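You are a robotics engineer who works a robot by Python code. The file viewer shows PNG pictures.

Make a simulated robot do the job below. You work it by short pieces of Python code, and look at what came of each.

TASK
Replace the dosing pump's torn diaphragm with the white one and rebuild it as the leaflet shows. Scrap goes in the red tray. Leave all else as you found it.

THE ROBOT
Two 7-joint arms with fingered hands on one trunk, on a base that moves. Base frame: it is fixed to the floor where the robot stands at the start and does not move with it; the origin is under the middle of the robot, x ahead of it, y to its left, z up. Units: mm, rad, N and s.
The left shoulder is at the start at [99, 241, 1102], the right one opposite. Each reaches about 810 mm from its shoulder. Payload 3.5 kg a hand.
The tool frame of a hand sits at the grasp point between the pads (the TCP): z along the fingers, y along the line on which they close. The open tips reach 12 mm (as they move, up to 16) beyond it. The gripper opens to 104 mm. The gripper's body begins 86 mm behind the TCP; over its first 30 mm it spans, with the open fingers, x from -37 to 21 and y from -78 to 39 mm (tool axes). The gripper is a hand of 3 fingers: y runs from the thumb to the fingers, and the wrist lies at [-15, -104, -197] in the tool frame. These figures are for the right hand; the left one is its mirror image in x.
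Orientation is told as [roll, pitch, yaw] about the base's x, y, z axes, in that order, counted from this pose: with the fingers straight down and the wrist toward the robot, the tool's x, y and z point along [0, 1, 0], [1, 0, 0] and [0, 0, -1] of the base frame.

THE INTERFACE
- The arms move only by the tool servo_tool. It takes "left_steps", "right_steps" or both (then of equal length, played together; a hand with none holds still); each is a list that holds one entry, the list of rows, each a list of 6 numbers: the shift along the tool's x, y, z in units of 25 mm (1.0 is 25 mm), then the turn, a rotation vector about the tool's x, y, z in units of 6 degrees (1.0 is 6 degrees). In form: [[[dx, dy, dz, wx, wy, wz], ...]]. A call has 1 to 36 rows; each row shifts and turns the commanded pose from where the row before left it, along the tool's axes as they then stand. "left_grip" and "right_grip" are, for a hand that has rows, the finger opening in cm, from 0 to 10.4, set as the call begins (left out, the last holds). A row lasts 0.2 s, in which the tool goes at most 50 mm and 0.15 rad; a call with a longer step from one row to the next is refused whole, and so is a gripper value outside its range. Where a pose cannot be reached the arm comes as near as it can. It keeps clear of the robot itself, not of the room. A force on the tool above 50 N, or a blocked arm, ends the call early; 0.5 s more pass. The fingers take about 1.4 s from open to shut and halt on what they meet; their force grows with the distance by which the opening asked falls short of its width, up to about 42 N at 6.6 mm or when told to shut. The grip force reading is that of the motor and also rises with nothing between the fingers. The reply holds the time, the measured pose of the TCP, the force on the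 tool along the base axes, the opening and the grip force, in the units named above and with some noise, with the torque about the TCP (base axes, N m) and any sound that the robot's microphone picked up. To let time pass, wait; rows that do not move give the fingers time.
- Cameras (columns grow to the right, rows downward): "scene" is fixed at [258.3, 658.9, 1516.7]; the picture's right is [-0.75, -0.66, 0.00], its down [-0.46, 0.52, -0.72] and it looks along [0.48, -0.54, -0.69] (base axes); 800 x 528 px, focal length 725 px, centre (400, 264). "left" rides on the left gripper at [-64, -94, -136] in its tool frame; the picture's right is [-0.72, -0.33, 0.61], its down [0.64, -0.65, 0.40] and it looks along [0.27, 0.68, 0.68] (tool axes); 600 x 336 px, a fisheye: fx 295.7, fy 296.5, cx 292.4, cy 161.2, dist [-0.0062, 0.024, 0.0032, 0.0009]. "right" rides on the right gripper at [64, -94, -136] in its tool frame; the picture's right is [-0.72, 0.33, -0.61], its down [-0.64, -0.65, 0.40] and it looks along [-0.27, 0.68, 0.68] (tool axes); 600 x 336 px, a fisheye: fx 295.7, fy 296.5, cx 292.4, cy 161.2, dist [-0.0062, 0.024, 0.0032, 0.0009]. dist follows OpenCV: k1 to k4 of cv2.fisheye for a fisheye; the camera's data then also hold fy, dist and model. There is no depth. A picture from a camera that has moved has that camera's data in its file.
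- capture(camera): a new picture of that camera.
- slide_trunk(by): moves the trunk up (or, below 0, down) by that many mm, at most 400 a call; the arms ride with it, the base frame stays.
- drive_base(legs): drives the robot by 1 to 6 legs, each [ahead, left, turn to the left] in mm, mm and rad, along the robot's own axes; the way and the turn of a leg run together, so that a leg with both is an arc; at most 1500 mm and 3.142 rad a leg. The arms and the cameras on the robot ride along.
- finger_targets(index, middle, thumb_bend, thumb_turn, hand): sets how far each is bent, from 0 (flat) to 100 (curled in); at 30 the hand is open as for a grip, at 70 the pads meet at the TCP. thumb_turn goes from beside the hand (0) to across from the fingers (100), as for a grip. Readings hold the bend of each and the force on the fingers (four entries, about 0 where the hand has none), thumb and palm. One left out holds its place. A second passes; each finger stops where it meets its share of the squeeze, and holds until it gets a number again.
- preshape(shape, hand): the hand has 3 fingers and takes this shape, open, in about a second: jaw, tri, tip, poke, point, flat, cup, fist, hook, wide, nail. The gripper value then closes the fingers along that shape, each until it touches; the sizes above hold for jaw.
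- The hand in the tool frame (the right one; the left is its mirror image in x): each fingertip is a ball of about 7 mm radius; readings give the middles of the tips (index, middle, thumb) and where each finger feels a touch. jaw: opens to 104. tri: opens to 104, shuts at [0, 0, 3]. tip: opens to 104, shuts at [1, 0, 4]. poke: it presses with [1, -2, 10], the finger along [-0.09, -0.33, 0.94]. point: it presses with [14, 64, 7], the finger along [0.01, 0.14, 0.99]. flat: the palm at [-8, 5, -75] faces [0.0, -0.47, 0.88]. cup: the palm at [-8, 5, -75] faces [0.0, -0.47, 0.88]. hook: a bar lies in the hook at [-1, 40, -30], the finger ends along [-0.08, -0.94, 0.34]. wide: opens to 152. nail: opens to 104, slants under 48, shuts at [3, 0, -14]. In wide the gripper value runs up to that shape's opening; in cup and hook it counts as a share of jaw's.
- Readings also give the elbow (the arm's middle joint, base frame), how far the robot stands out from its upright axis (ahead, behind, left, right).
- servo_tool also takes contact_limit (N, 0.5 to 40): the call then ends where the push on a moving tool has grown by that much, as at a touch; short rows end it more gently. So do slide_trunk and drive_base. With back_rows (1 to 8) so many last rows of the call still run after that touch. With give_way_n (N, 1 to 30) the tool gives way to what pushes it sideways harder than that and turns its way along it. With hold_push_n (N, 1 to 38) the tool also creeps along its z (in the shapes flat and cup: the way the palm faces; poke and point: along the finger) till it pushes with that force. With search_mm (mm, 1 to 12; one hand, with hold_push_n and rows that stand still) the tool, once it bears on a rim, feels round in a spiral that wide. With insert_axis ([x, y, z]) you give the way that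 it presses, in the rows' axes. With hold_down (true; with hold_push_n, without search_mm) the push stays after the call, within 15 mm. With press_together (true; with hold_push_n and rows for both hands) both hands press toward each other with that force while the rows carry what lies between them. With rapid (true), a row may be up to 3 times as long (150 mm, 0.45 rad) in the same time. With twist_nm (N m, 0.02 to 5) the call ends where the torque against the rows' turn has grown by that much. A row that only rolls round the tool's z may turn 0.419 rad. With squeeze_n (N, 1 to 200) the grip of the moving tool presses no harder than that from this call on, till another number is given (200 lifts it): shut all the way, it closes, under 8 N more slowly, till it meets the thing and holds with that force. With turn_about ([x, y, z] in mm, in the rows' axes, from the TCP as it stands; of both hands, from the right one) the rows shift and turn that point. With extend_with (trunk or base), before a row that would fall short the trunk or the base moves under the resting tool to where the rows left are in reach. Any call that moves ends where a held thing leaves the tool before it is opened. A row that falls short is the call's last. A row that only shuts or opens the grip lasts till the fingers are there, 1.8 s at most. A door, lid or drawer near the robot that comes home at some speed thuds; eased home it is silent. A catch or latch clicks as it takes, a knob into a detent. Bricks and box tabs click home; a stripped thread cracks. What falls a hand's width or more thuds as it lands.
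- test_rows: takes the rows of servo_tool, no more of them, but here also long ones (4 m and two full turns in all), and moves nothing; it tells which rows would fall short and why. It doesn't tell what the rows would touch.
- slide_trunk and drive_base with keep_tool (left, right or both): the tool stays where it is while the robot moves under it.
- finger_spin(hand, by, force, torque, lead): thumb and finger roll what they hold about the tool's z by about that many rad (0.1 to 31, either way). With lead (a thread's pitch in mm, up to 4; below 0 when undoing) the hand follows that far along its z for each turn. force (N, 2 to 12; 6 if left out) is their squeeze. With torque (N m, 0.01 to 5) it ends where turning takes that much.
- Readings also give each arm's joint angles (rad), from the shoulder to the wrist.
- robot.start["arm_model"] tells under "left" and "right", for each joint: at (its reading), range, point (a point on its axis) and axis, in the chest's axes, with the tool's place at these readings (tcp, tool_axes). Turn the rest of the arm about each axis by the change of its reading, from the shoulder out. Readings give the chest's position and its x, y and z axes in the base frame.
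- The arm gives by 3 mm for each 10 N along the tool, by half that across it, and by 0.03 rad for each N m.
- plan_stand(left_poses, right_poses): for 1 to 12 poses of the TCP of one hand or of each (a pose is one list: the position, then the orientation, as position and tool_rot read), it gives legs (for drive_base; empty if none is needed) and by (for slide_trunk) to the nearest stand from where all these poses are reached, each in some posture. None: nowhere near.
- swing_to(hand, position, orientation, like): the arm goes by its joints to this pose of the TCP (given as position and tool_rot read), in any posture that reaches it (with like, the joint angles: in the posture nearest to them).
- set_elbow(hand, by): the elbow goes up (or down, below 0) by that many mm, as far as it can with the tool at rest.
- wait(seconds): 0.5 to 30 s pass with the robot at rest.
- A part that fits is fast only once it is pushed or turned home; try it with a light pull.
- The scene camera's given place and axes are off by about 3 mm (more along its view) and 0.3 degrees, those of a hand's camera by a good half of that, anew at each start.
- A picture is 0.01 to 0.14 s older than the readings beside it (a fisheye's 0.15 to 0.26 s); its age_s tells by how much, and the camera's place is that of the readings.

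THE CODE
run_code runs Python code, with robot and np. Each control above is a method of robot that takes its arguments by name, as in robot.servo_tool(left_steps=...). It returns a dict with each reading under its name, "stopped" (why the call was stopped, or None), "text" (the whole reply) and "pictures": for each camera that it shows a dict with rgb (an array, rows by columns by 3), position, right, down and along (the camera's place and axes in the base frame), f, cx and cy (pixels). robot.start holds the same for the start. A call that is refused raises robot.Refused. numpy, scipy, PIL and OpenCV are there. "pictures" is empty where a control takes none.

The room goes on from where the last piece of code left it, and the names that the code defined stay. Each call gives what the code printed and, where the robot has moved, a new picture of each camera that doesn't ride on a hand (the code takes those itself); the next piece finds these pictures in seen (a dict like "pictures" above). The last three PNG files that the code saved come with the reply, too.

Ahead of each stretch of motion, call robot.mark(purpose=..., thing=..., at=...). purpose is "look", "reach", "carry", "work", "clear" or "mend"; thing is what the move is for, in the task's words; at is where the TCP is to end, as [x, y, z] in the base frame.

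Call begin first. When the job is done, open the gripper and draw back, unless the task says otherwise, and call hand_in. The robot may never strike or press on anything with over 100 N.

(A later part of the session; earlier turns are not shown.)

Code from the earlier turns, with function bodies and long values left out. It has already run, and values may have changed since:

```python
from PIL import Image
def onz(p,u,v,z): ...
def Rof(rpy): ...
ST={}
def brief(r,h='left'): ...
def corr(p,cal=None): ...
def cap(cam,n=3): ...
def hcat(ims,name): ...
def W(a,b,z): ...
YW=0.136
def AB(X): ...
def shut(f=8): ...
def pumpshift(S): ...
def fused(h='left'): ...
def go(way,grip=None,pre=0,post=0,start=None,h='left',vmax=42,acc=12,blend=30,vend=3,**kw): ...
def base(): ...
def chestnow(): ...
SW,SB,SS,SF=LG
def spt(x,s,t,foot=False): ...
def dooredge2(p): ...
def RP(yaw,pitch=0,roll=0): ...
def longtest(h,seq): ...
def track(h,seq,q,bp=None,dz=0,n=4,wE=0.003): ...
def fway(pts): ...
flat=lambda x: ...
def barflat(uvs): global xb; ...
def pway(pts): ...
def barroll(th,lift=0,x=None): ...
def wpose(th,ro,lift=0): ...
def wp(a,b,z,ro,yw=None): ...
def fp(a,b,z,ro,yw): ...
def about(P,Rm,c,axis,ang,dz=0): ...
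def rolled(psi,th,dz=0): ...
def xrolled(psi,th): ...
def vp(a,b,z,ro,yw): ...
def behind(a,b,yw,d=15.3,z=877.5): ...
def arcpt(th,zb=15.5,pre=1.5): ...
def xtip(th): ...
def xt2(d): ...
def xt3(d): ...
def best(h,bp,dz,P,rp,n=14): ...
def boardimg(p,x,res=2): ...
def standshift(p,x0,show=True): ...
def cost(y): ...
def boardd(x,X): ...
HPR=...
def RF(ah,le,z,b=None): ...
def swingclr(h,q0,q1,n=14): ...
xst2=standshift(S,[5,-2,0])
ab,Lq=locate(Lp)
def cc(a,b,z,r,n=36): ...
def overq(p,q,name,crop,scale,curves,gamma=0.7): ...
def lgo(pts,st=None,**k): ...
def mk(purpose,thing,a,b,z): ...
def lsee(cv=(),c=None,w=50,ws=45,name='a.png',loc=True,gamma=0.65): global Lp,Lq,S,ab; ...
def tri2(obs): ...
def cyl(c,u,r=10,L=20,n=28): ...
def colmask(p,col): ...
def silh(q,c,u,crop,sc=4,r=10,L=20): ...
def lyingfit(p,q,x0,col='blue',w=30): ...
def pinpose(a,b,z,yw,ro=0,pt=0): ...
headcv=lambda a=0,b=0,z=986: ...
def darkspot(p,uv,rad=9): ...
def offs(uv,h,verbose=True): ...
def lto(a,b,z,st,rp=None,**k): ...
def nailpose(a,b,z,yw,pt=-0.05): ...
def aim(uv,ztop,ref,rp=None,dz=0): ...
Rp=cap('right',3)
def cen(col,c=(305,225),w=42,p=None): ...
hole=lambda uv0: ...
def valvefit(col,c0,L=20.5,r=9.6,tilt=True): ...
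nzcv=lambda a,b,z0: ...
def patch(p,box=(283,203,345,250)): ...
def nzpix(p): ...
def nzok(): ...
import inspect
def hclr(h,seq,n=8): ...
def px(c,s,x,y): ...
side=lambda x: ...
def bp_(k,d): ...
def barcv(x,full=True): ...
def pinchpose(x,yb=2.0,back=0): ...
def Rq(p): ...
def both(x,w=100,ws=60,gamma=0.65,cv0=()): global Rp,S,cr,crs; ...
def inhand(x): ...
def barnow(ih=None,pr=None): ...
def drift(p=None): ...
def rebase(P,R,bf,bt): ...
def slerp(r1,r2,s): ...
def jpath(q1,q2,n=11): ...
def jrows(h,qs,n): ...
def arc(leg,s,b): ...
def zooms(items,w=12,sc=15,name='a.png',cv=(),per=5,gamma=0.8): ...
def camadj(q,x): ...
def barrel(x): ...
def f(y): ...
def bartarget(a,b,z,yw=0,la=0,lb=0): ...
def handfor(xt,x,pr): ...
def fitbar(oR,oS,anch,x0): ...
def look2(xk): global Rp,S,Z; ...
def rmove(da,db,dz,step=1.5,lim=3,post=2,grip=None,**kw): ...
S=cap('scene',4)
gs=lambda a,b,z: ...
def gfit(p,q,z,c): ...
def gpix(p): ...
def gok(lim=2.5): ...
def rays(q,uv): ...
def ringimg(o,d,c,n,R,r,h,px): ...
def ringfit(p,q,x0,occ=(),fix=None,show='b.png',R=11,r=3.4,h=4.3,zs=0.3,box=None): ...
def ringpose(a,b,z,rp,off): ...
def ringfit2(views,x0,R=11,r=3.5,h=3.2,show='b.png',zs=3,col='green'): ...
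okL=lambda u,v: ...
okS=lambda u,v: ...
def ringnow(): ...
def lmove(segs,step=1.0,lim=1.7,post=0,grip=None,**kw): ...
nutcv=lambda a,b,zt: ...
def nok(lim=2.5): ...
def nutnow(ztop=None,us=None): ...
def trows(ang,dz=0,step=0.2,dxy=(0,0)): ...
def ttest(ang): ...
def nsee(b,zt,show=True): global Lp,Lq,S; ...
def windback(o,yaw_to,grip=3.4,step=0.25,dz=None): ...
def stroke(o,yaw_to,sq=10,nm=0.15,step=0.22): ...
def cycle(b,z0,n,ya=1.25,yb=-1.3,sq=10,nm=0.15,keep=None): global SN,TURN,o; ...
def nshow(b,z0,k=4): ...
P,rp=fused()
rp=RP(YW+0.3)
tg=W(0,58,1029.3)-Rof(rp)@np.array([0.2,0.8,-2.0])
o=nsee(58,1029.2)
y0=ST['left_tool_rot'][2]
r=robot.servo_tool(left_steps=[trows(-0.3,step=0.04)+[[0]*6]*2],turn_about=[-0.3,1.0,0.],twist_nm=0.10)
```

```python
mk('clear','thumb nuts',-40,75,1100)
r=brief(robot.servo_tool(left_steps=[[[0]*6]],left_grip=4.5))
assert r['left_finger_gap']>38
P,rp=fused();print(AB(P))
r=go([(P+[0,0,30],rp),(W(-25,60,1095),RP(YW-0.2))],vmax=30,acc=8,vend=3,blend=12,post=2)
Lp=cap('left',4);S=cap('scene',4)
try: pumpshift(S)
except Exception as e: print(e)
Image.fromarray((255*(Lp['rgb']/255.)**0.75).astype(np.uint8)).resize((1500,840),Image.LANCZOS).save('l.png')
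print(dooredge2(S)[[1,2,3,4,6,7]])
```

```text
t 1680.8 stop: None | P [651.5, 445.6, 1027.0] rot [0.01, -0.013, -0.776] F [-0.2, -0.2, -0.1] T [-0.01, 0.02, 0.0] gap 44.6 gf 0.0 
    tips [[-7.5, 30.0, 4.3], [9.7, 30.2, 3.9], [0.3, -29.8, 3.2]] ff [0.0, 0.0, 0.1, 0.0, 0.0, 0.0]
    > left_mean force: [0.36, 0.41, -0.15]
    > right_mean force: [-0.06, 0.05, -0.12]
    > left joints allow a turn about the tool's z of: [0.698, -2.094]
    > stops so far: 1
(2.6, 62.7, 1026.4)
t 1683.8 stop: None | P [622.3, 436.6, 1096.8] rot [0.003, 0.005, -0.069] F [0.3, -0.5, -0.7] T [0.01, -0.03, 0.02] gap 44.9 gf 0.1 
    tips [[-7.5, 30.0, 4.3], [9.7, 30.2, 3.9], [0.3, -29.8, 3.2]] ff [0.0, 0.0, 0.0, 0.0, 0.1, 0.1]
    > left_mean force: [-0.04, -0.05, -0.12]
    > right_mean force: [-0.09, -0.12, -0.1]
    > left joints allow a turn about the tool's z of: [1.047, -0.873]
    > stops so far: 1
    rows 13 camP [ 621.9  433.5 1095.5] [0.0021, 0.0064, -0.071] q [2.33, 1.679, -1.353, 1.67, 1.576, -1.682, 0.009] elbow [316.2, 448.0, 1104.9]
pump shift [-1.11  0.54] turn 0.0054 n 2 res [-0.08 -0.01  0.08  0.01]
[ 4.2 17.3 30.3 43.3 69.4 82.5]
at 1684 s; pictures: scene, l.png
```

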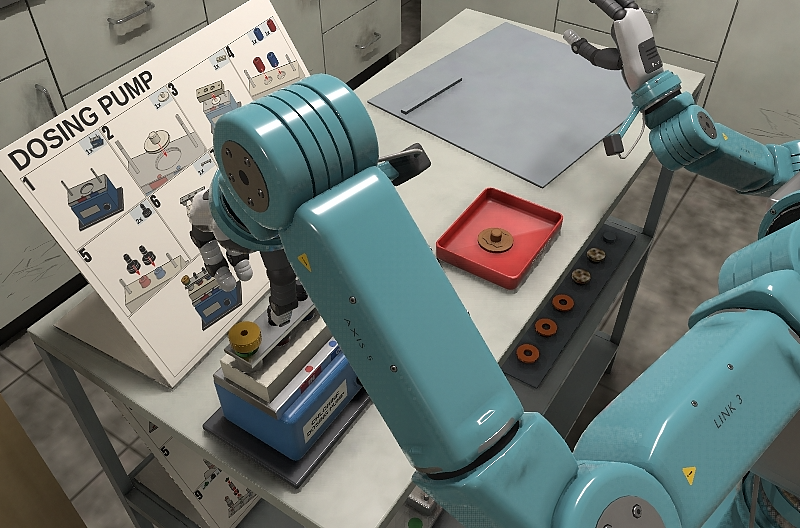

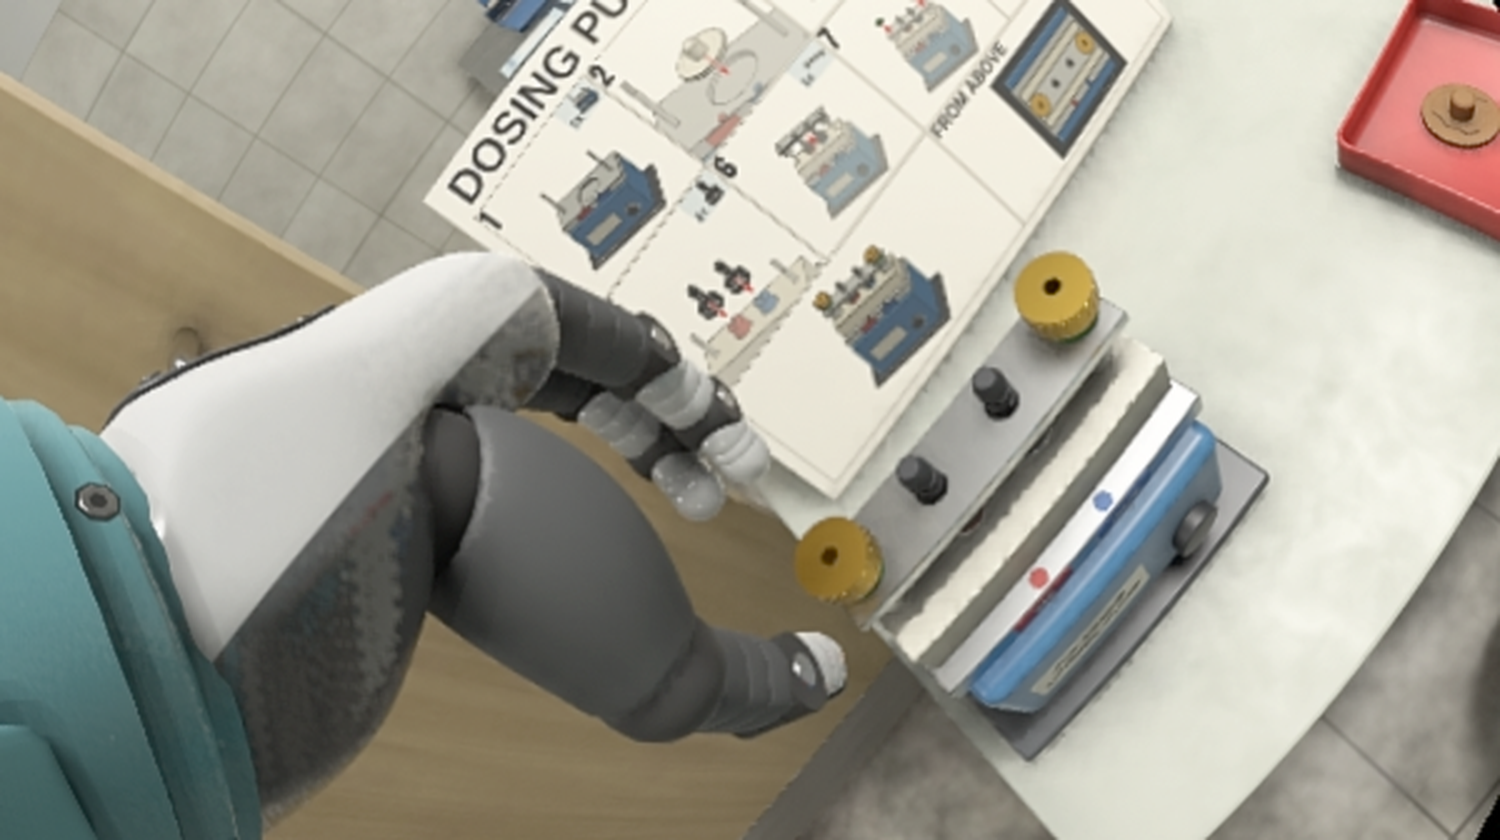

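```python
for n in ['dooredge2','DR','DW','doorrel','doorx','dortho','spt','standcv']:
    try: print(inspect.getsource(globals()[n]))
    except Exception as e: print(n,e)
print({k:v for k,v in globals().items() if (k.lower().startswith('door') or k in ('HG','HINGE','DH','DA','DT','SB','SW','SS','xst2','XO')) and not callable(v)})
print([AB(spt(xst2,s_*209,t_)) for s_ in (1,-1) for t_ in (0,SB)],[spt(xst2,s_*209,t_).round() for s_ in (1,-1) for t_ in (0,SB)])
print('cart corners',[(onz(corr(S),*uv,860.5).round(),AB(onz(corr(S),*uv,860.5))) for uv in [(29,328),(467,10),(705,72)]])
Image.fromarray((255*(Rp['rgb']/255.)**0.75).astype(np.uint8)).resize((1200,672),Image.LANCZOS).save('r.png')
```

```text
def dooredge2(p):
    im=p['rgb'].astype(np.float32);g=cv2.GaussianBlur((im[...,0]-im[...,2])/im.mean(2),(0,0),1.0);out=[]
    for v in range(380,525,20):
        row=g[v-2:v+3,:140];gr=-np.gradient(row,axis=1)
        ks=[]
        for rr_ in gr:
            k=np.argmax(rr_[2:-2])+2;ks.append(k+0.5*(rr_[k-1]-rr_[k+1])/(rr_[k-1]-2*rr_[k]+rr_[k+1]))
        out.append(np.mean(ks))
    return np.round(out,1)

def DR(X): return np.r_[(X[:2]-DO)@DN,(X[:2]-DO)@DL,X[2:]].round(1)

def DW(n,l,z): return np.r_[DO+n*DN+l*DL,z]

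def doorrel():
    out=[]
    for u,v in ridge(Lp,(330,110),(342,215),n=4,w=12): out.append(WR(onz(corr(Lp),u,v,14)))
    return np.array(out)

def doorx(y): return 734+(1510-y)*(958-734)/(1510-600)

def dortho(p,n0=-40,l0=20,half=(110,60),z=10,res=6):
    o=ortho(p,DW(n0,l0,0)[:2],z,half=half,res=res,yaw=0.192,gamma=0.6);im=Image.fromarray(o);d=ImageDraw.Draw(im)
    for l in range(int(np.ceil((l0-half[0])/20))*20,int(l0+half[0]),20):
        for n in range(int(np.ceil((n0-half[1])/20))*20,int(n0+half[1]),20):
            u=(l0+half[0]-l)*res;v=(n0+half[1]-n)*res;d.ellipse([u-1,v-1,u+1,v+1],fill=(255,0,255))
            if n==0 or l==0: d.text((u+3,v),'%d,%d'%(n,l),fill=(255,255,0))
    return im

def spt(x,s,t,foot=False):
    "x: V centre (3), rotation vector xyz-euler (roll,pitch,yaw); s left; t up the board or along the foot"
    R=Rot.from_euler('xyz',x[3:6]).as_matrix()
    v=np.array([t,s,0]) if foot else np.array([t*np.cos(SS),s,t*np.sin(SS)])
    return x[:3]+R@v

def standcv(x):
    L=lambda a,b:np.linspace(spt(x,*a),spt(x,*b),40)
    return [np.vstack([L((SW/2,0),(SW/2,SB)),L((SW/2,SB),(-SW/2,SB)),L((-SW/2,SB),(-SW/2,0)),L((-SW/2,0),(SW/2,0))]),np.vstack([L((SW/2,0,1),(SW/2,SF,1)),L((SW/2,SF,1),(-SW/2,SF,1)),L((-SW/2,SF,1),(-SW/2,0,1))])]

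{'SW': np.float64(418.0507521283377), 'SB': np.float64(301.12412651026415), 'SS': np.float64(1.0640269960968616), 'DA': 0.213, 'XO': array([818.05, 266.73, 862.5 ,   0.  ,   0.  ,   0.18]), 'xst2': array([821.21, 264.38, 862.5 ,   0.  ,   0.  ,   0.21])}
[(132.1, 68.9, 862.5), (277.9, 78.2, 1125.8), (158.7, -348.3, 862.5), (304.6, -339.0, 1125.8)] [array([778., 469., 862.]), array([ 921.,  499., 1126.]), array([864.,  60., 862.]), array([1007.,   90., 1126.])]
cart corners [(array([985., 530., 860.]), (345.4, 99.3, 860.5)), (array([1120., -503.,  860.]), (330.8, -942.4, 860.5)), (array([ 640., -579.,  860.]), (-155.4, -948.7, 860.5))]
at 1684 s; pictures: r.png
```

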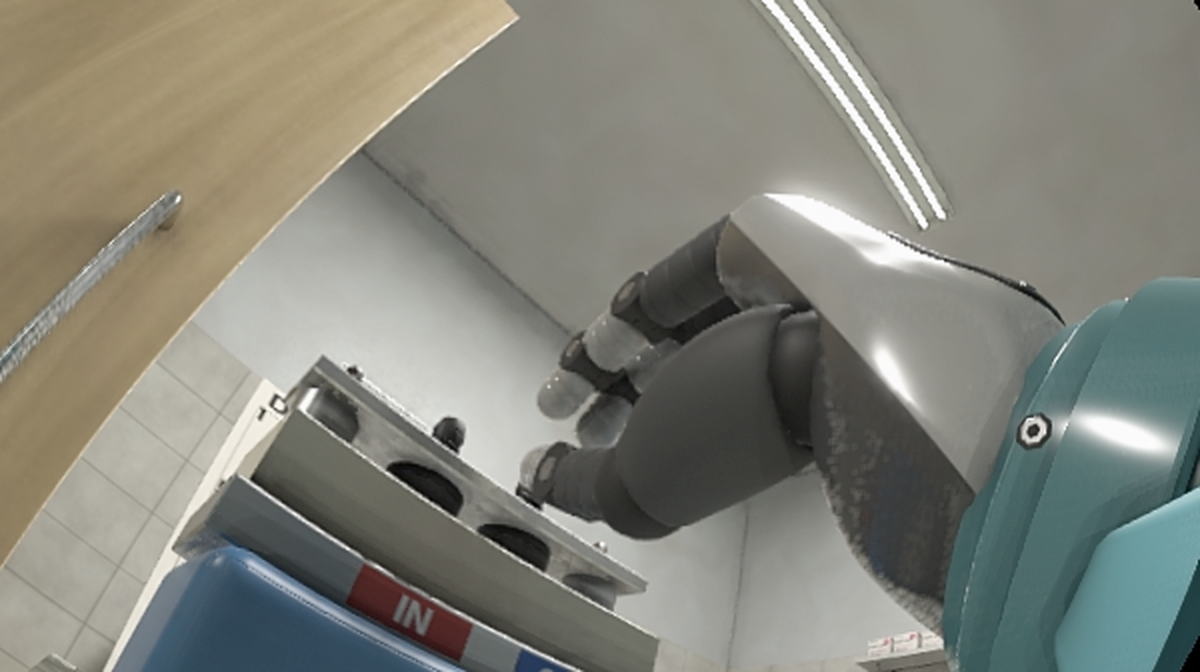

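```python
def az(q,uv):
    d=rays(q,np.atleast_2d(np.array(uv,float)));return q['position'][:2],d
def vline(obs):
    A=[];b=[]
    for q,uvs in obs:
        o,d=az(q,uvs);a=np.arctan2(d[:,1],d[:,0]);print(q['cam'],o.round(),np.degrees(a).round(2))
        for k in a: n=np.array([-np.sin(k),np.cos(k)]);A.append(n);b.append(n@o)
    x=np.linalg.lstsq(np.array(A),np.array(b),rcond=None)[0];print('line at',x.round(1),'res',(np.array(A)@x-b).round(1));return x
e=dooredge2(S)
E1=vline([(Rq(Rp),np.array([(515,20),(360,152),(195,318),(2,568)])/2),(corr(Lp),np.array([(2,78),(350,283),(750,500)])/2.5),(corr(S),[(e[i],380+20*i) for i in (1,2,3,4,6,7)])])
e0=[30.3,42.4,54.7,66.8,91.1,103.3];o_,d_=az(corr(S),[(u,380+20*i) for u,i in zip(e0,(1,2,3,4,6,7))]);print('original azimuth',np.degrees(np.arctan2(d_[:,1],d_[:,0])).round(2))
HG=np.array([734,1510.]);dl=(HG-E1)/np.linalg.norm(HG-E1);dn_=np.array([dl[1],-dl[0]])
def ondoor(q,uv,off=0):
    o=q['position'];d=rays(q,np.atleast_2d(np.array(uv,float)))[0];t=((E1+off*dn_-o[:2])@dn_)/(d[:2]@dn_);X=o+t*d;return X.round(),round((X[:2]-E1)@dl)
print('top post',ondoor(Rq(Rp),(82.5,111)),'low post',ondoor(corr(Lp),(74.8,136)),'top corner',ondoor(Rq(Rp),(258,10)))
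for off in (-30,-40,-50,-60): print(off,ondoor(Rq(Rp),(87,100),off),ondoor(Rq(Rp),(1,186),off))
hcat([overq(Lp,corr(Lp),None,(0,0,200,200),4.5,[],0.7),overq(Rp,Rq(Rp),None,(0,60,200,260),4.5,[],0.7)],'a.png')
```

```text
right [479. 437.] [18.69 17.74 17.88 18.08]
left [526. 373.] [25.91 25.88 25.98]
scene [260. 659.] [-5.17 -5.17 -5.16 -5.15 -5.14 -5.14]
line at [974.  595.2] res [-9.1 -0.5 -1.7 -3.6  4.   4.2  3.4  0.8  0.8  0.7  0.6  0.4  0.4]
original azimuth [-7.09 -7.07 -7.07 -7.06 -7.03 -7.03]
top post (array([ 952.,  678., 1200.]), 86) low post (array([ 953.,  674., 1198.]), 82) top corner (array([ 972.,  603., 2014.]), 8)
-30 (array([ 922.,  674., 1206.]), 89) (array([923., 672., 995.]), 87)
-40 (array([ 913.,  669., 1201.]), 87) (array([914., 667., 994.]), 85)
-50 (array([ 904.,  664., 1195.]), 84) (array([905., 662., 992.]), 83)
-60 (array([ 895.,  659., 1189.]), 82) (array([896., 658., 991.]), 80)
at 1684 s; pictures: a.png
```

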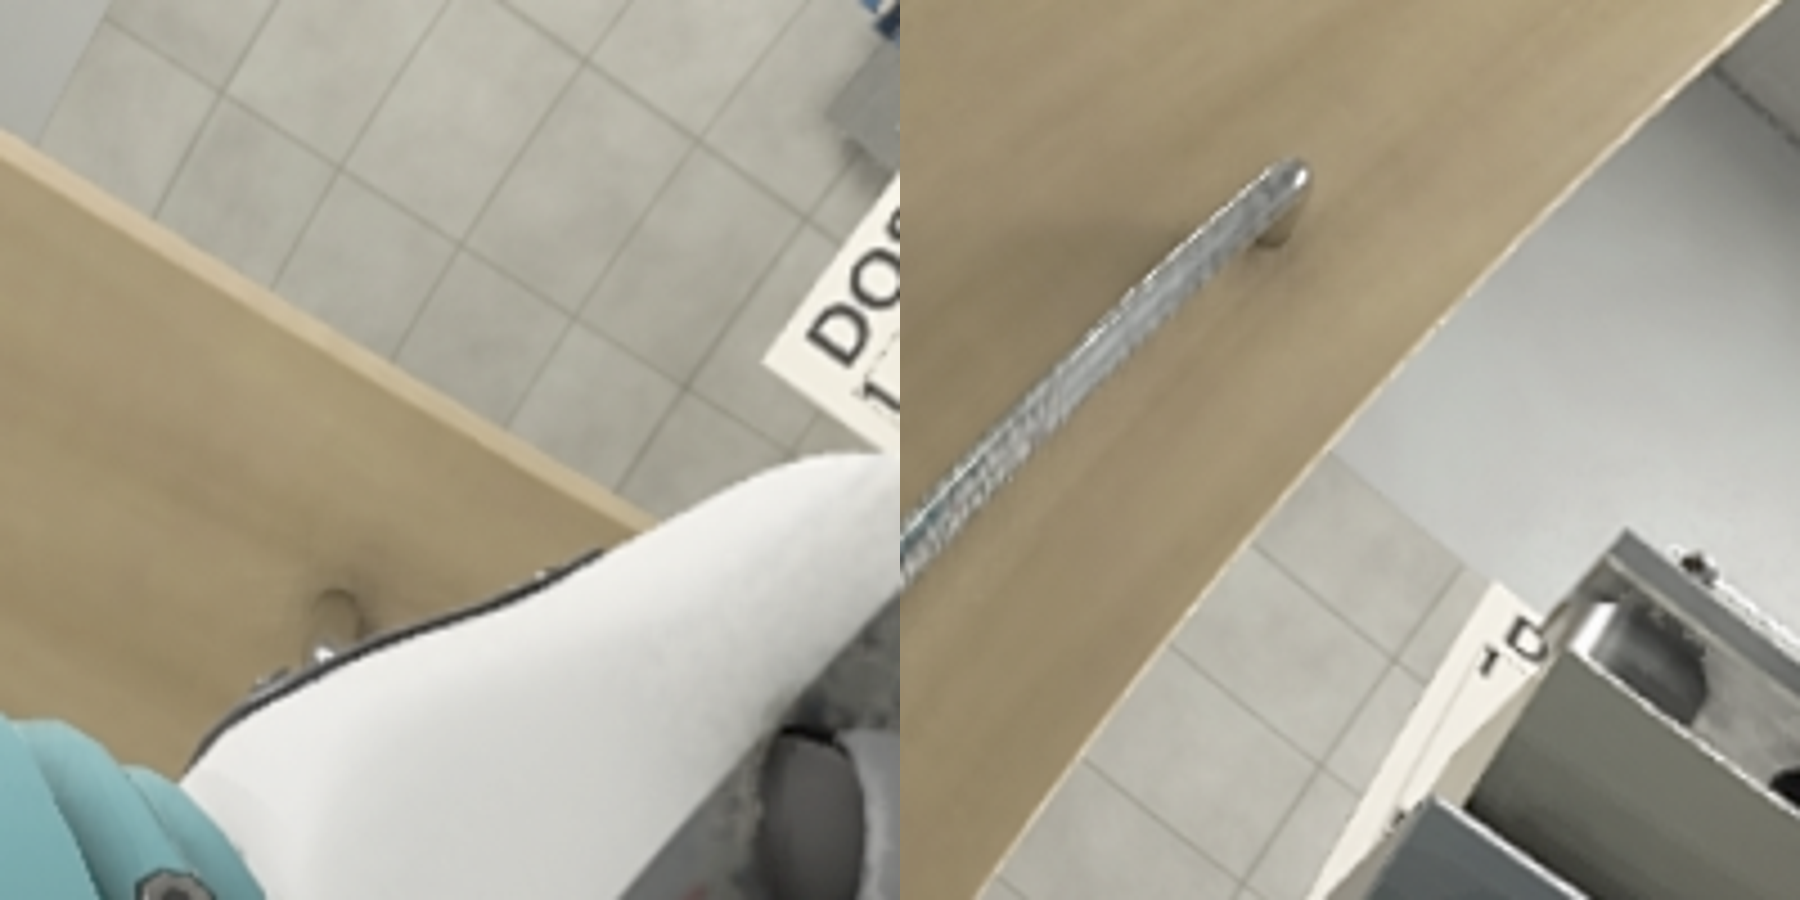

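```python
BAR=np.array([893,657,1140.]);q_=np.array(ST['left_joint angles']);cp,cR=chestnow();print(cp,q_)
for tilt in (0,0.35,0.7):
    for th in (0.0,0.24,0.5):
        rp=RP(th+np.pi/2,0,-np.pi/2+tilt);sols=best('left',base(),0,BAR,rp,n=8)
        print(tilt,th,[(q.round(2).tolist(),round(m,2),AB(E)) for q,m,E in sols[:2]])
rp=RP(0.24+np.pi/2,0,-np.pi/2+0.35)
longtest('left',[(BAR-130*Rof(rp)[:,2],rp),(BAR,rp)])
print(robot.plan_stand(left_poses=[[float(v) for v in np.r_[BAR,rp]]])['text'][:300])
```

```text
[ 253.   -94.5 1105.6] [ 2.33  1.68 -1.35  1.67  1.58 -1.68  0.01]
0 0.0 [([1.52, 0.76, 0.61, 0.55, 0.31, -0.4, 0.87], np.float64(0.51), (-142.8, -17.5, 1067.2))]
0 0.24 [([1.61, 0.53, 1.01, 0.67, -0.58, -0.27, 1.22], np.float64(0.64), (-114.1, -71.8, 1071.2)), ([1.56, 0.57, 0.86, 0.67, 2.55, 0.31, -1.73], np.float64(0.31), (-118.5, -64.0, 1061.8))]
0 0.5 [([1.61, 0.6, 0.51, 0.44, -1.5, -0.52, 2.61], np.float64(0.39), (-117.4, -61.9, 1080.7)), ([2.01, 0.53, 2.2, 0.44, 2.11, -0.4, -2.84], np.float64(0.16), (-114.3, -73.6, 1137.4))]
0.35 0.0 []
0.35 0.24 [([1.82, 0.65, 0.77, 0.41, -0.95, -0.59, 1.46], np.float64(0.37), (-126.7, -43.8, 1128.1)), ([2.1, 0.96, -1.86, 0.41, -2.27, 0.6, -0.96], np.float64(0.37), (-156.7, -1.9, 1150.9))]
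0.35 0.5 []
0.7 0.0 []
0.7 0.24 []
0.7 0.5 []
10 every row is in reach
legs: [[75.0, 150.0, 0.0]]
by: 0.0
at 1684 s; pictures: scene
```

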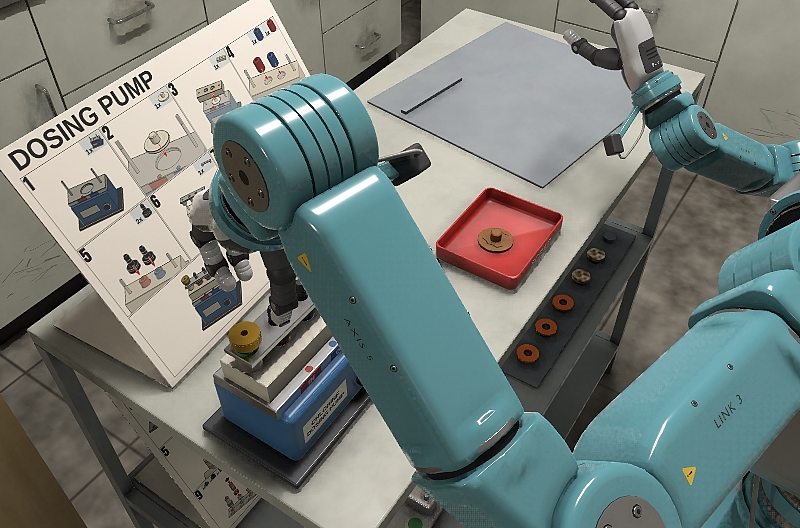

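```python
E1=np.array([960,596.]);dl=(HG-E1)/np.linalg.norm(HG-E1);dn_=np.array([dl[1],-dl[0]])
BAR=np.array([892,658,1155.]);rpD=RP(0.24+np.pi/2,0,-np.pi/2+0.12);zD=Rof(rpD)[:,2];P,rp=fused()
way=[(np.array([660,500,1150.]),slerp(rp,rpD,0.4)),(BAR-115*zD,rpD)]
print(hclr('left',[(P,rp)]+way+[(BAR,rpD)]))
longtest('left',way+[(BAR,rpD)])
track('left',[(P,rp)]+way+[(BAR,rpD)],ST['left_joint angles'],wE=0.02,n=6)
prev=(P,rp)
for w_ in way:
    for s_ in (0.33,0.66,1):
        Pk=prev[0]+(w_[0]-prev[0])*s_;R=Rof(slerp(prev[1],w_[1],s_));X=Pk+(HPR[:,:3]*[-1,1,1])@R.T;print('hand low',(X[:,2]-HPR[:,3]).min().round(),'wrist',X[-1].round(),'cam',X[-2].round())
    prev=w_
```

```text
[206, 156, 108]
10 every row is in reach
(-27.5, 57.1, 1095.9) err 0.0 [ 2.15  1.68 -1.2   1.67  1.6  -1.66  0.01] margin 0.35 elbow (-333.5, 113.9, 1107.9)
(19.7, 116.7, 1150.0) err 0.0 [ 2.23  1.87 -1.28  1.7   1.46 -1.16  0.62] margin 0.43 elbow (-383.3, 119.4, 1082.0)
(158.3, 228.8, 1168.8) err 0.0 [ 1.57  1.58 -1.1   1.45  0.3  -0.91  2.67] margin 0.34 elbow (-299.6, 104.8, 1108.7)
(272.0, 239.7, 1155.0) err 0.0 [ 1.84  1.09 -1.3   0.63  0.26 -0.58  2.54] margin 0.35 elbow (-174.7, 25.2, 1115.7)
hand low 1097.0 wrist [ 497.  480. 1288.] cam [ 526.  396. 1241.]
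hand low 1110.0 wrist [ 479.  494. 1277.] cam [ 531.  413. 1249.]
hand low 1126.0 wrist [ 468.  498. 1263.] cam [ 539.  427. 1257.]
hand low 1133.0 wrist [ 492.  500. 1224.] cam [ 578.  455. 1249.]
hand low 1143.0 wrist [ 540.  491. 1193.] cam [ 625.  481. 1246.]
hand low 1127.0 wrist [ 614.  483. 1177.] cam [ 680.  509. 1249.]
at 1684 s; pictures: scene
```

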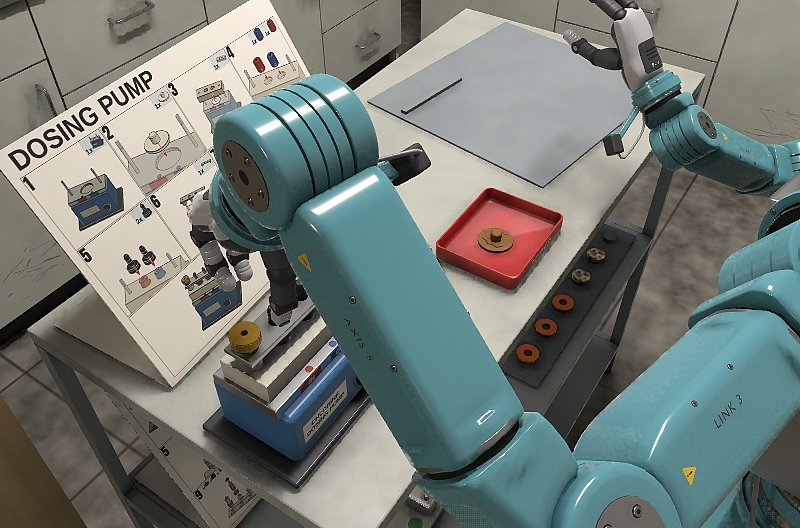

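```python
robot.mark(purpose='mend',thing='door nudged earlier',at=[float(v) for v in BAR])
r=go(way,grip=6.5,vmax=36,acc=8,vend=3,blend=40,post=2)
Lp=cap('left',4);S=cap('scene',3)
vl=lambda x,y,z0=900,z1=1250:np.array([[x,y,z] for z in np.linspace(z0,z1,60)])
overq(Lp,corr(Lp),'l.png',(0,0,600,336),2.6,[vl(892,658,900,1205),vl(960,596,600,1500),np.array([[940,672,1200.]])],0.7)
print(dooredge2(S)[[1,2,3,4,6,7]],AB(r['left_elbow']))
```

```text
t 1689.5 stop: None | P [781.8, 629.2, 1169.7] rot [-1.448, 0.001, 1.81] F [-0.7, 0.1, 0.3] T [-0.02, 0.0, 0.03] gap 64.1 gf 0.0 
    tips [[-8.0, 40.1, 3.5], [8.3, 40.5, 3.4], [0.2, -40.6, 3.1]] ff [0.0, 0.1, 0.1, 0.0, 0.0, 0.0]
    > left_mean force: [-0.17, -0.11, 0.16]
    > right_mean force: [0.28, 0.23, 0.14]
    > left joints allow a turn about the tool's z of: [1.047, -1.745]
    > stops so far: 1
    rows 26 camP [ 780.4  629.  1167.6] [-1.4496, 0.0017, 1.8106] q [2.395, 1.583, -1.906, 1.449, 0.304, -0.911, 2.651] elbow [346.6, 440.7, 1107.9]
[ 4.3 17.4 30.3 43.3 69.3 82.4] (-299.0, 103.0, 1107.9)
at 1690 s; pictures: scene, l.png
```

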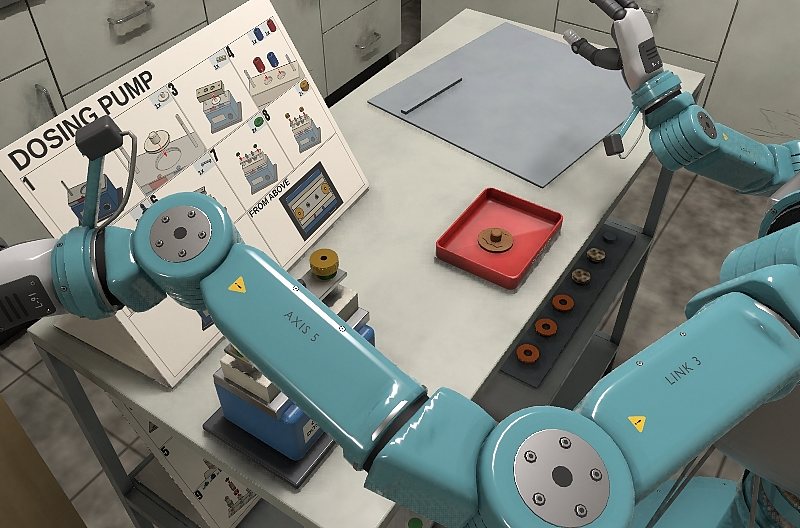

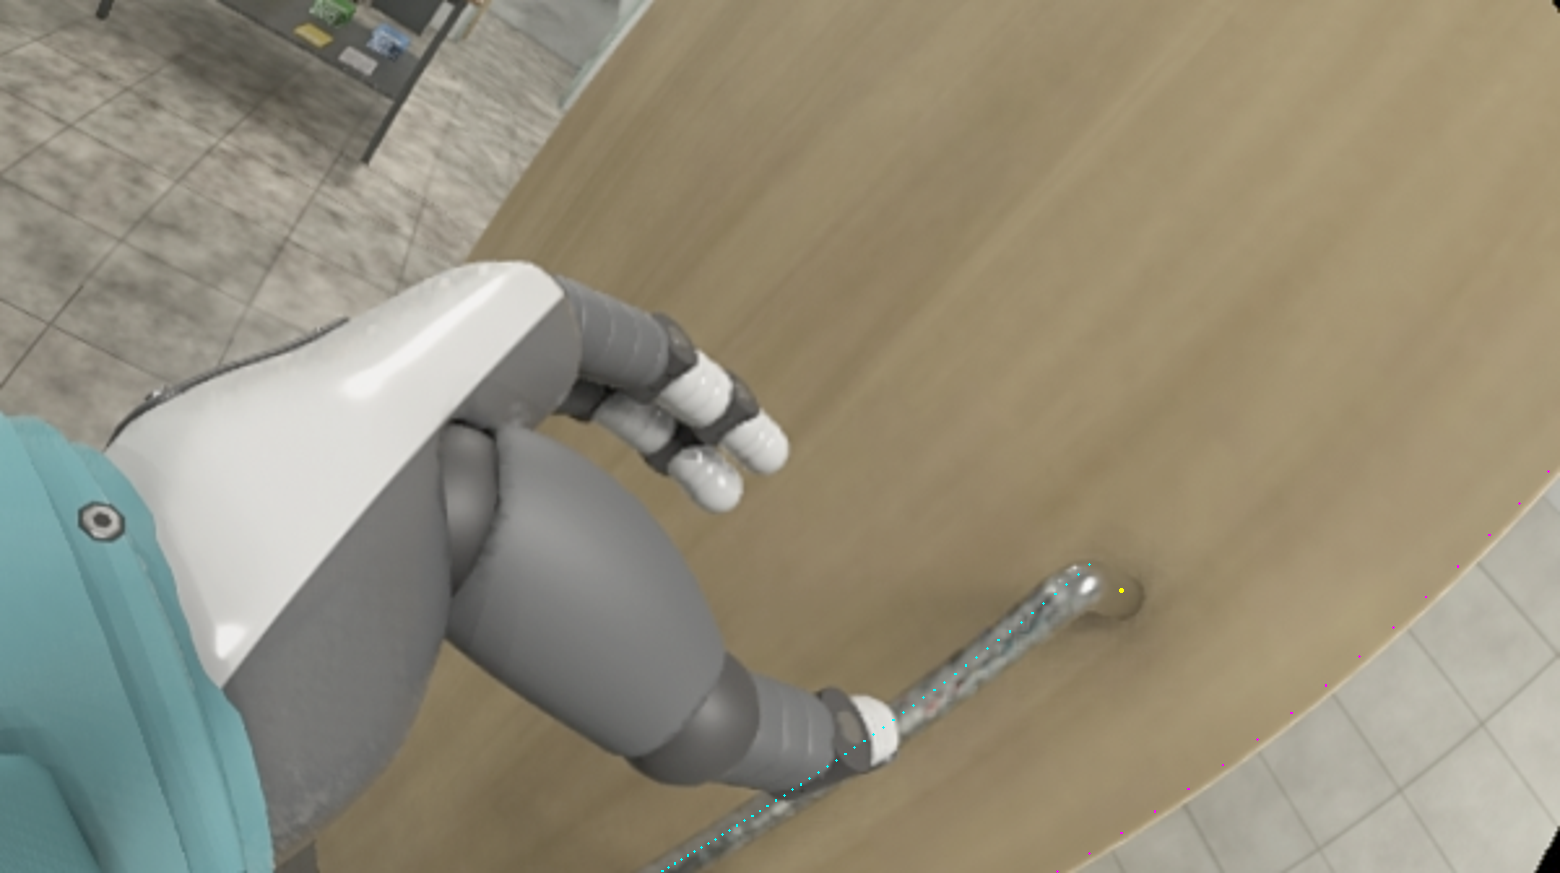

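```python
Lq=corr(Lp);post,l_=ondoor(Lq,np.array([1122,597])/2.6-0.5);print(post,l_)
o_,d_=az(Lq,np.array([(1070,597),(960,681),(700,853)])/2.6-0.5);a_=np.arctan2(d_[:,1],d_[:,0]);print(np.degrees(a_))
u=np.array([np.cos(a_.mean()),np.sin(a_.mean())]);t=np.linalg.solve(np.c_[u,dn_],post[:2]-o_);B2=o_+t[0]*u;print(B2,'stand-off',t[1])
vline([(Lq,np.array([(1070,597),(960,681),(700,853)])/2.6-0.5),(Rq(Rp),[(84,102),(1,181.5)])])
vline([(Lq,np.array([(1555,475),(1330,690),(1070,868)])/2.6-0.5),(corr(S),[(e[i],380+20*i) for i in (1,3,7)])])
az0=np.radians(-7.06);oS_=corr(S)['position'][:2]
from scipy.optimize import brentq
rot2=lambda X,t:HG+np.array([[np.cos(t),-np.sin(t)],[np.sin(t),np.cos(t)]])@(X-HG)
dth=brentq(lambda t:np.arctan2(*(rot2(E1,t)-oS_)[::-1])-az0,-0.2,0);print('turn',dth,'edge to',rot2(E1,dth),'bar to',rot2(B2,dth))
```

```text
[ 942.  670. 1198.] 77
[34.13 34.35 34.63]
[899.37 659.46] stand-off 43.91684927113616
left [679. 509.] [34.13 34.35 34.63]
right [479. 437.] [28.18 28.37]
line at [925.7 677.5] res [ 1.3  0.2 -1.3  0.8 -0.9]
left [679. 509.] [16.76 16.8  16.99]
scene [260. 659.] [-5.17 -5.16 -5.14]
line at [964.6 595.4] res [ 0.5  0.3 -0.7  0.2  0.1 -0.2]
turn -0.07801972502394343 edge to [888.07 581.17] bar to [832.57 649.16]
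at 1690 s; pictures: none, as the robot has not moved
```

```python
BAR=np.array([900,660,1152.]);Lq1=Lq
r=go([(BAR-18*zD,rpD)],vmax=20,acc=6,vend=2,post=2)
Lp=cap('left',4);Lq=corr(Lp)
overq(Lp,Lq,'l.png',(200,60,500,336),4.5,[vl(900,660,900,1200)],0.7)
print(dooredge2(cap('scene',2))[[1,2,3,4,6,7]],AB(r['left_elbow']))
```

```text
t 1691.8 stop: None | P [883.0, 659.3, 1153.5] rot [-1.448, 0.001, 1.809] F [-0.9, -0.6, 0.7] T [0.0, 0.02, 0.02] gap 64.1 gf 0.1 
    tips [[-8.0, 40.1, 3.5], [8.3, 40.5, 3.4], [0.2, -40.6, 3.1]] ff [0.0, 0.0, 0.1, 0.0, 0.0, 0.1]
    > left_mean force: [-0.37, 0.06, 0.01]
    > right_mean force: [0.42, -0.05, 0.03]
    > left joints allow a turn about the tool's z of: [0.524, -0.524]
    > stops so far: 1
    rows 9 camP [ 882.7  658.7 1153.4] [-1.4471, -0.0001, 1.8102] q [2.135, 1.141, -1.939, 0.73, 0.426, -0.572, 2.789] elbow [461.8, 392.4, 1143.2]
[ 4.3 17.3 30.3 43.2 69.3 82.4] (-191.9, 38.6, 1143.2)
at 1692 s; pictures: scene, l.png
```

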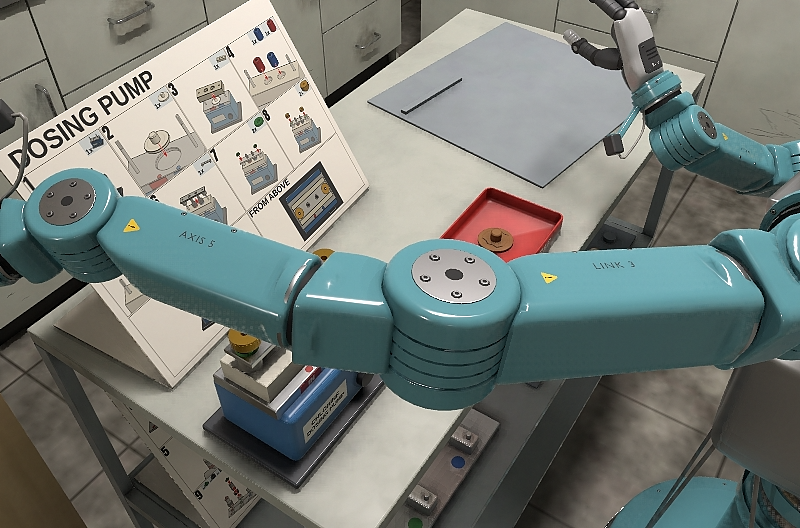

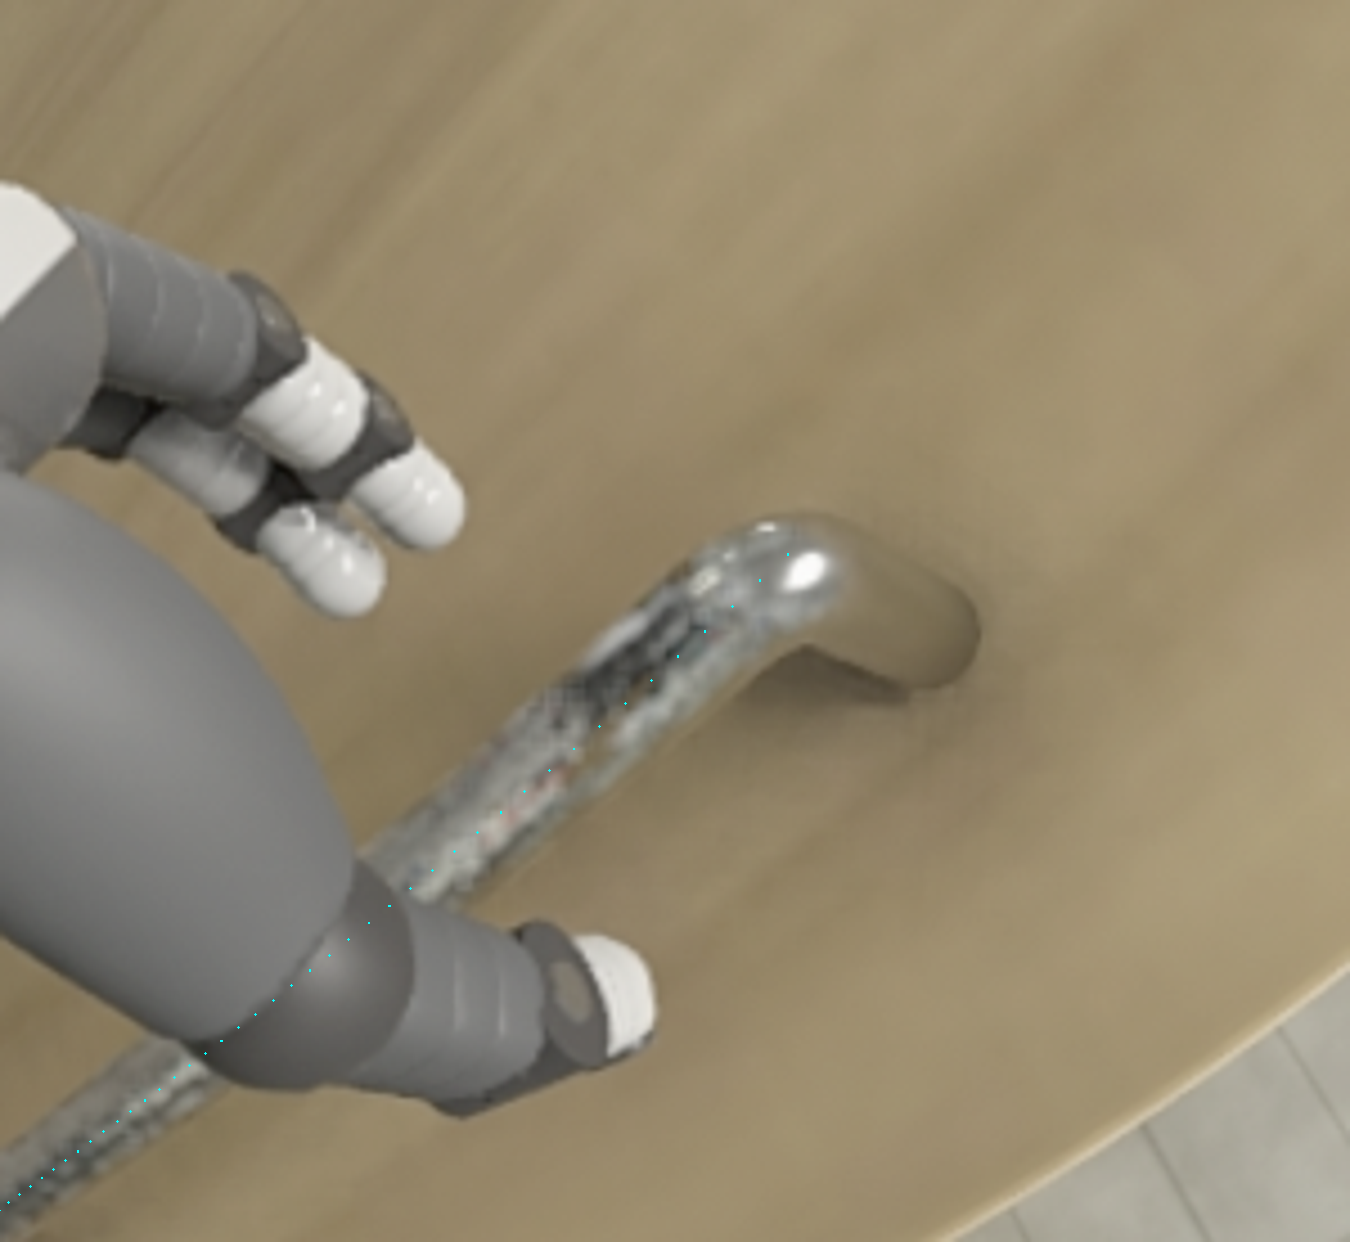

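```python
r=go([(BAR-1.0*zD,rpD)],grip=4.5,vmax=7,acc=4,vend=2,post=1)
r=shut(12)
print(dooredge2(cap('scene',2))[[1,2,3,4,6,7]])
assert 10<r['left_finger_gap']<24
P,rp=fused();B0=BAR[:2]
way=[(P+np.r_[rot2(B0,k*dth)-B0,0],rp) for k in (0.33,0.66,0.97)]
robot.mark(purpose='mend',thing='door nudged earlier',at=[float(v) for v in way[-1][0]])
r=go(way,vmax=4.5,acc=0.8,vend=0.6,blend=10,post=4,contact_limit=15)
S=cap('scene',3);print(dooredge2(S)[[1,2,3,4,6,7]],'original',e0)
```

```text
t 1693.2 stop: None | P [899.6, 660.7, 1154.0] rot [-1.456, -0.002, 1.809] F [-0.5, 0.3, 1.1] T [0.0, -0.04, 0.02] gap 44.8 gf 0.0 
    tips [[-7.9, 29.5, 4.0], [8.7, 28.5, 4.3], [-0.1, -29.6, 3.0]] ff [0.1, 0.0, 0.0, 0.0, 0.1, 0.1]
    > left joints allow a turn about the tool's z of: [0.349, -0.175]
    > stops so far: 1
    rows 4 camP [ 900.   658.8 1152.6] [-1.4561, -0.0035, 1.8068] q [2.065, 1.023, -1.925, 0.515, 0.496, -0.478, 2.756] elbow [496.2, 370.0, 1140.5]
t 1695.4 stop: None | P [899.1, 661.7, 1152.8] rot [-1.456, -0.002, 1.809] F [-0.4, 0.9, 0.9] T [-0.02, 0.0, -0.02] gap 13.9 gf 11.8 
    tips [[-8.7, 13.0, 4.2], [8.8, 13.2, 2.7], [-1.0, -14.3, 2.7]] ff [5.9, 4.2, 0.0, 0.0, 9.5, 0.0]
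    > left_mean force: [-0.02, 0.57, 0.07]
    > left_touch: [[-9.4, 7.9, 2.3], [8.7, 8.7, 2.2], [-0.4, -8.9, 1.0]]
    > right_mean force: [0.17, 0.02, -0.04]
    > left joints allow a turn about the tool's z of: [0.349, -0.175]
    > stops so far: 1
[ 4.8 17.7 30.6 43.6 69.7 82.7]
t 1699.9 stop: stopped in row 21 (left hand): the held thing left the tool; the commanded pose is now the measured one | P [836.1, 652.9, 1152.2] rot [-1.453, -0.001, 1.809] F [-1.1, 1.7, 0.5] T [-0.03, 0.0, -0.07] gap 5.6 gf 12.2 
    tips [[-7.7, 5.4, 3.0], [9.7, 5.5, 1.3], [-1.2, -1.7, 0.4]] ff [2.2, 0.0, 0.0, 0.0, 0.1, 0.0]
    > left_touch: [[-9.0, 12.4, -20.9], -, -]
    > left joints allow a turn about the tool's z of: [0.524, -1.222]
    > stops so far: 1
    > stopped in row 21 (left hand): the held thing left the tool; the commanded pose is now the measured one
    rows 20 camP [ 834.3  650.8 1152. ] [-1.4557, -0.0016, 1.8093] q [2.196, 1.382, -1.866, 1.114, 0.302, -0.735, 2.78] elbow [401.9, 426.7, 1126.2]
[ 34.3  46.3  58.5  70.4  94.6 106.5] original [30.3, 42.4, 54.7, 66.8, 91.1, 103.3]
at 1700 s; pictures: scene
```

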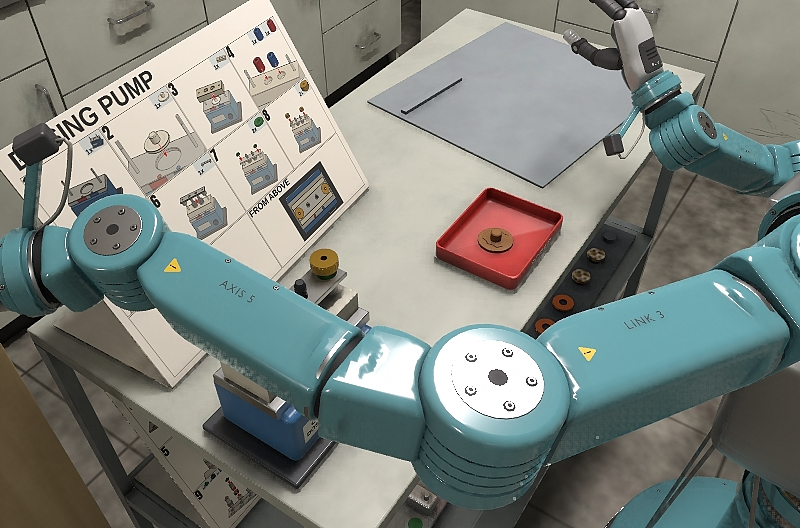

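```python
print(dooredge2(cap('scene',2))[[1,2,3,4,6,7]])
r=brief(robot.wait(seconds=1.0))
S=cap('scene',3);print(dooredge2(S)[[1,2,3,4,6,7]],'original',e0)
Lp=cap('left',4);Lq=corr(Lp)
def doornow():
    e=dooredge2(cap('scene',2));o_,d_=az(corr(S),[(e[i],380+20*i) for i in (1,2,3,4,6,7)]);a=np.arctan2(d_[:,1],d_[:,0]).mean()
    t=brentq(lambda t:np.arctan2(*(rot2(E1,t)-oS_)[::-1])-a,-0.3,0.1);print('edge',e[[1,2,3,4,6,7]],'beyond the old place by %.1f mm'%((dth-t)*941),'bar',rot2(B0,t).round(1));return t
t=doornow();Bn=rot2(B0,t);P,rp=fused();print('bar in tool',(Rof(rp).T@(np.r_[Bn,P[2]]-P)).round(1))
overq(Lp,Lq,'l.png',(150,60,450,336),4,[vl(*Bn,900,1200)],0.7)
```

```text
[ 34.2  46.3  58.5  70.4  94.5 106.6]
t 1700.9 stop: None | P [835.9, 653.3, 1152.0] rot [-1.453, 0.0, 1.809] F [-1.0, 3.8, -0.2] T [-0.09, -0.04, -0.12] gap 3.4 gf 11.5 
    tips [[-9.0, 5.8, 3.3], [8.7, 5.5, 0.6], [-1.2, -1.7, 0.4]] ff [4.6, 0.0, 0.0, 0.0, 0.1, 0.0]
    > left_mean force: [-0.71, 3.37, -0.14]
    > left_touch: [[-9.9, 11.8, -21.8], -, -]
    > right_mean force: [0.08, -0.18, -0.24]
    > stops so far: 1
[ 34.2  46.3  58.5  70.4  94.6 106.5] original [30.3, 42.4, 54.7, 66.8, 91.1, 103.3]
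edge [ 34.4  46.4  58.5  70.4  94.5 106.5] beyond the old place by 11.9 mm bar [822.3 648.5]
bar in tool [  1.5  -0.1 -12.7]
at 1701 s; pictures: scene, l.png
```

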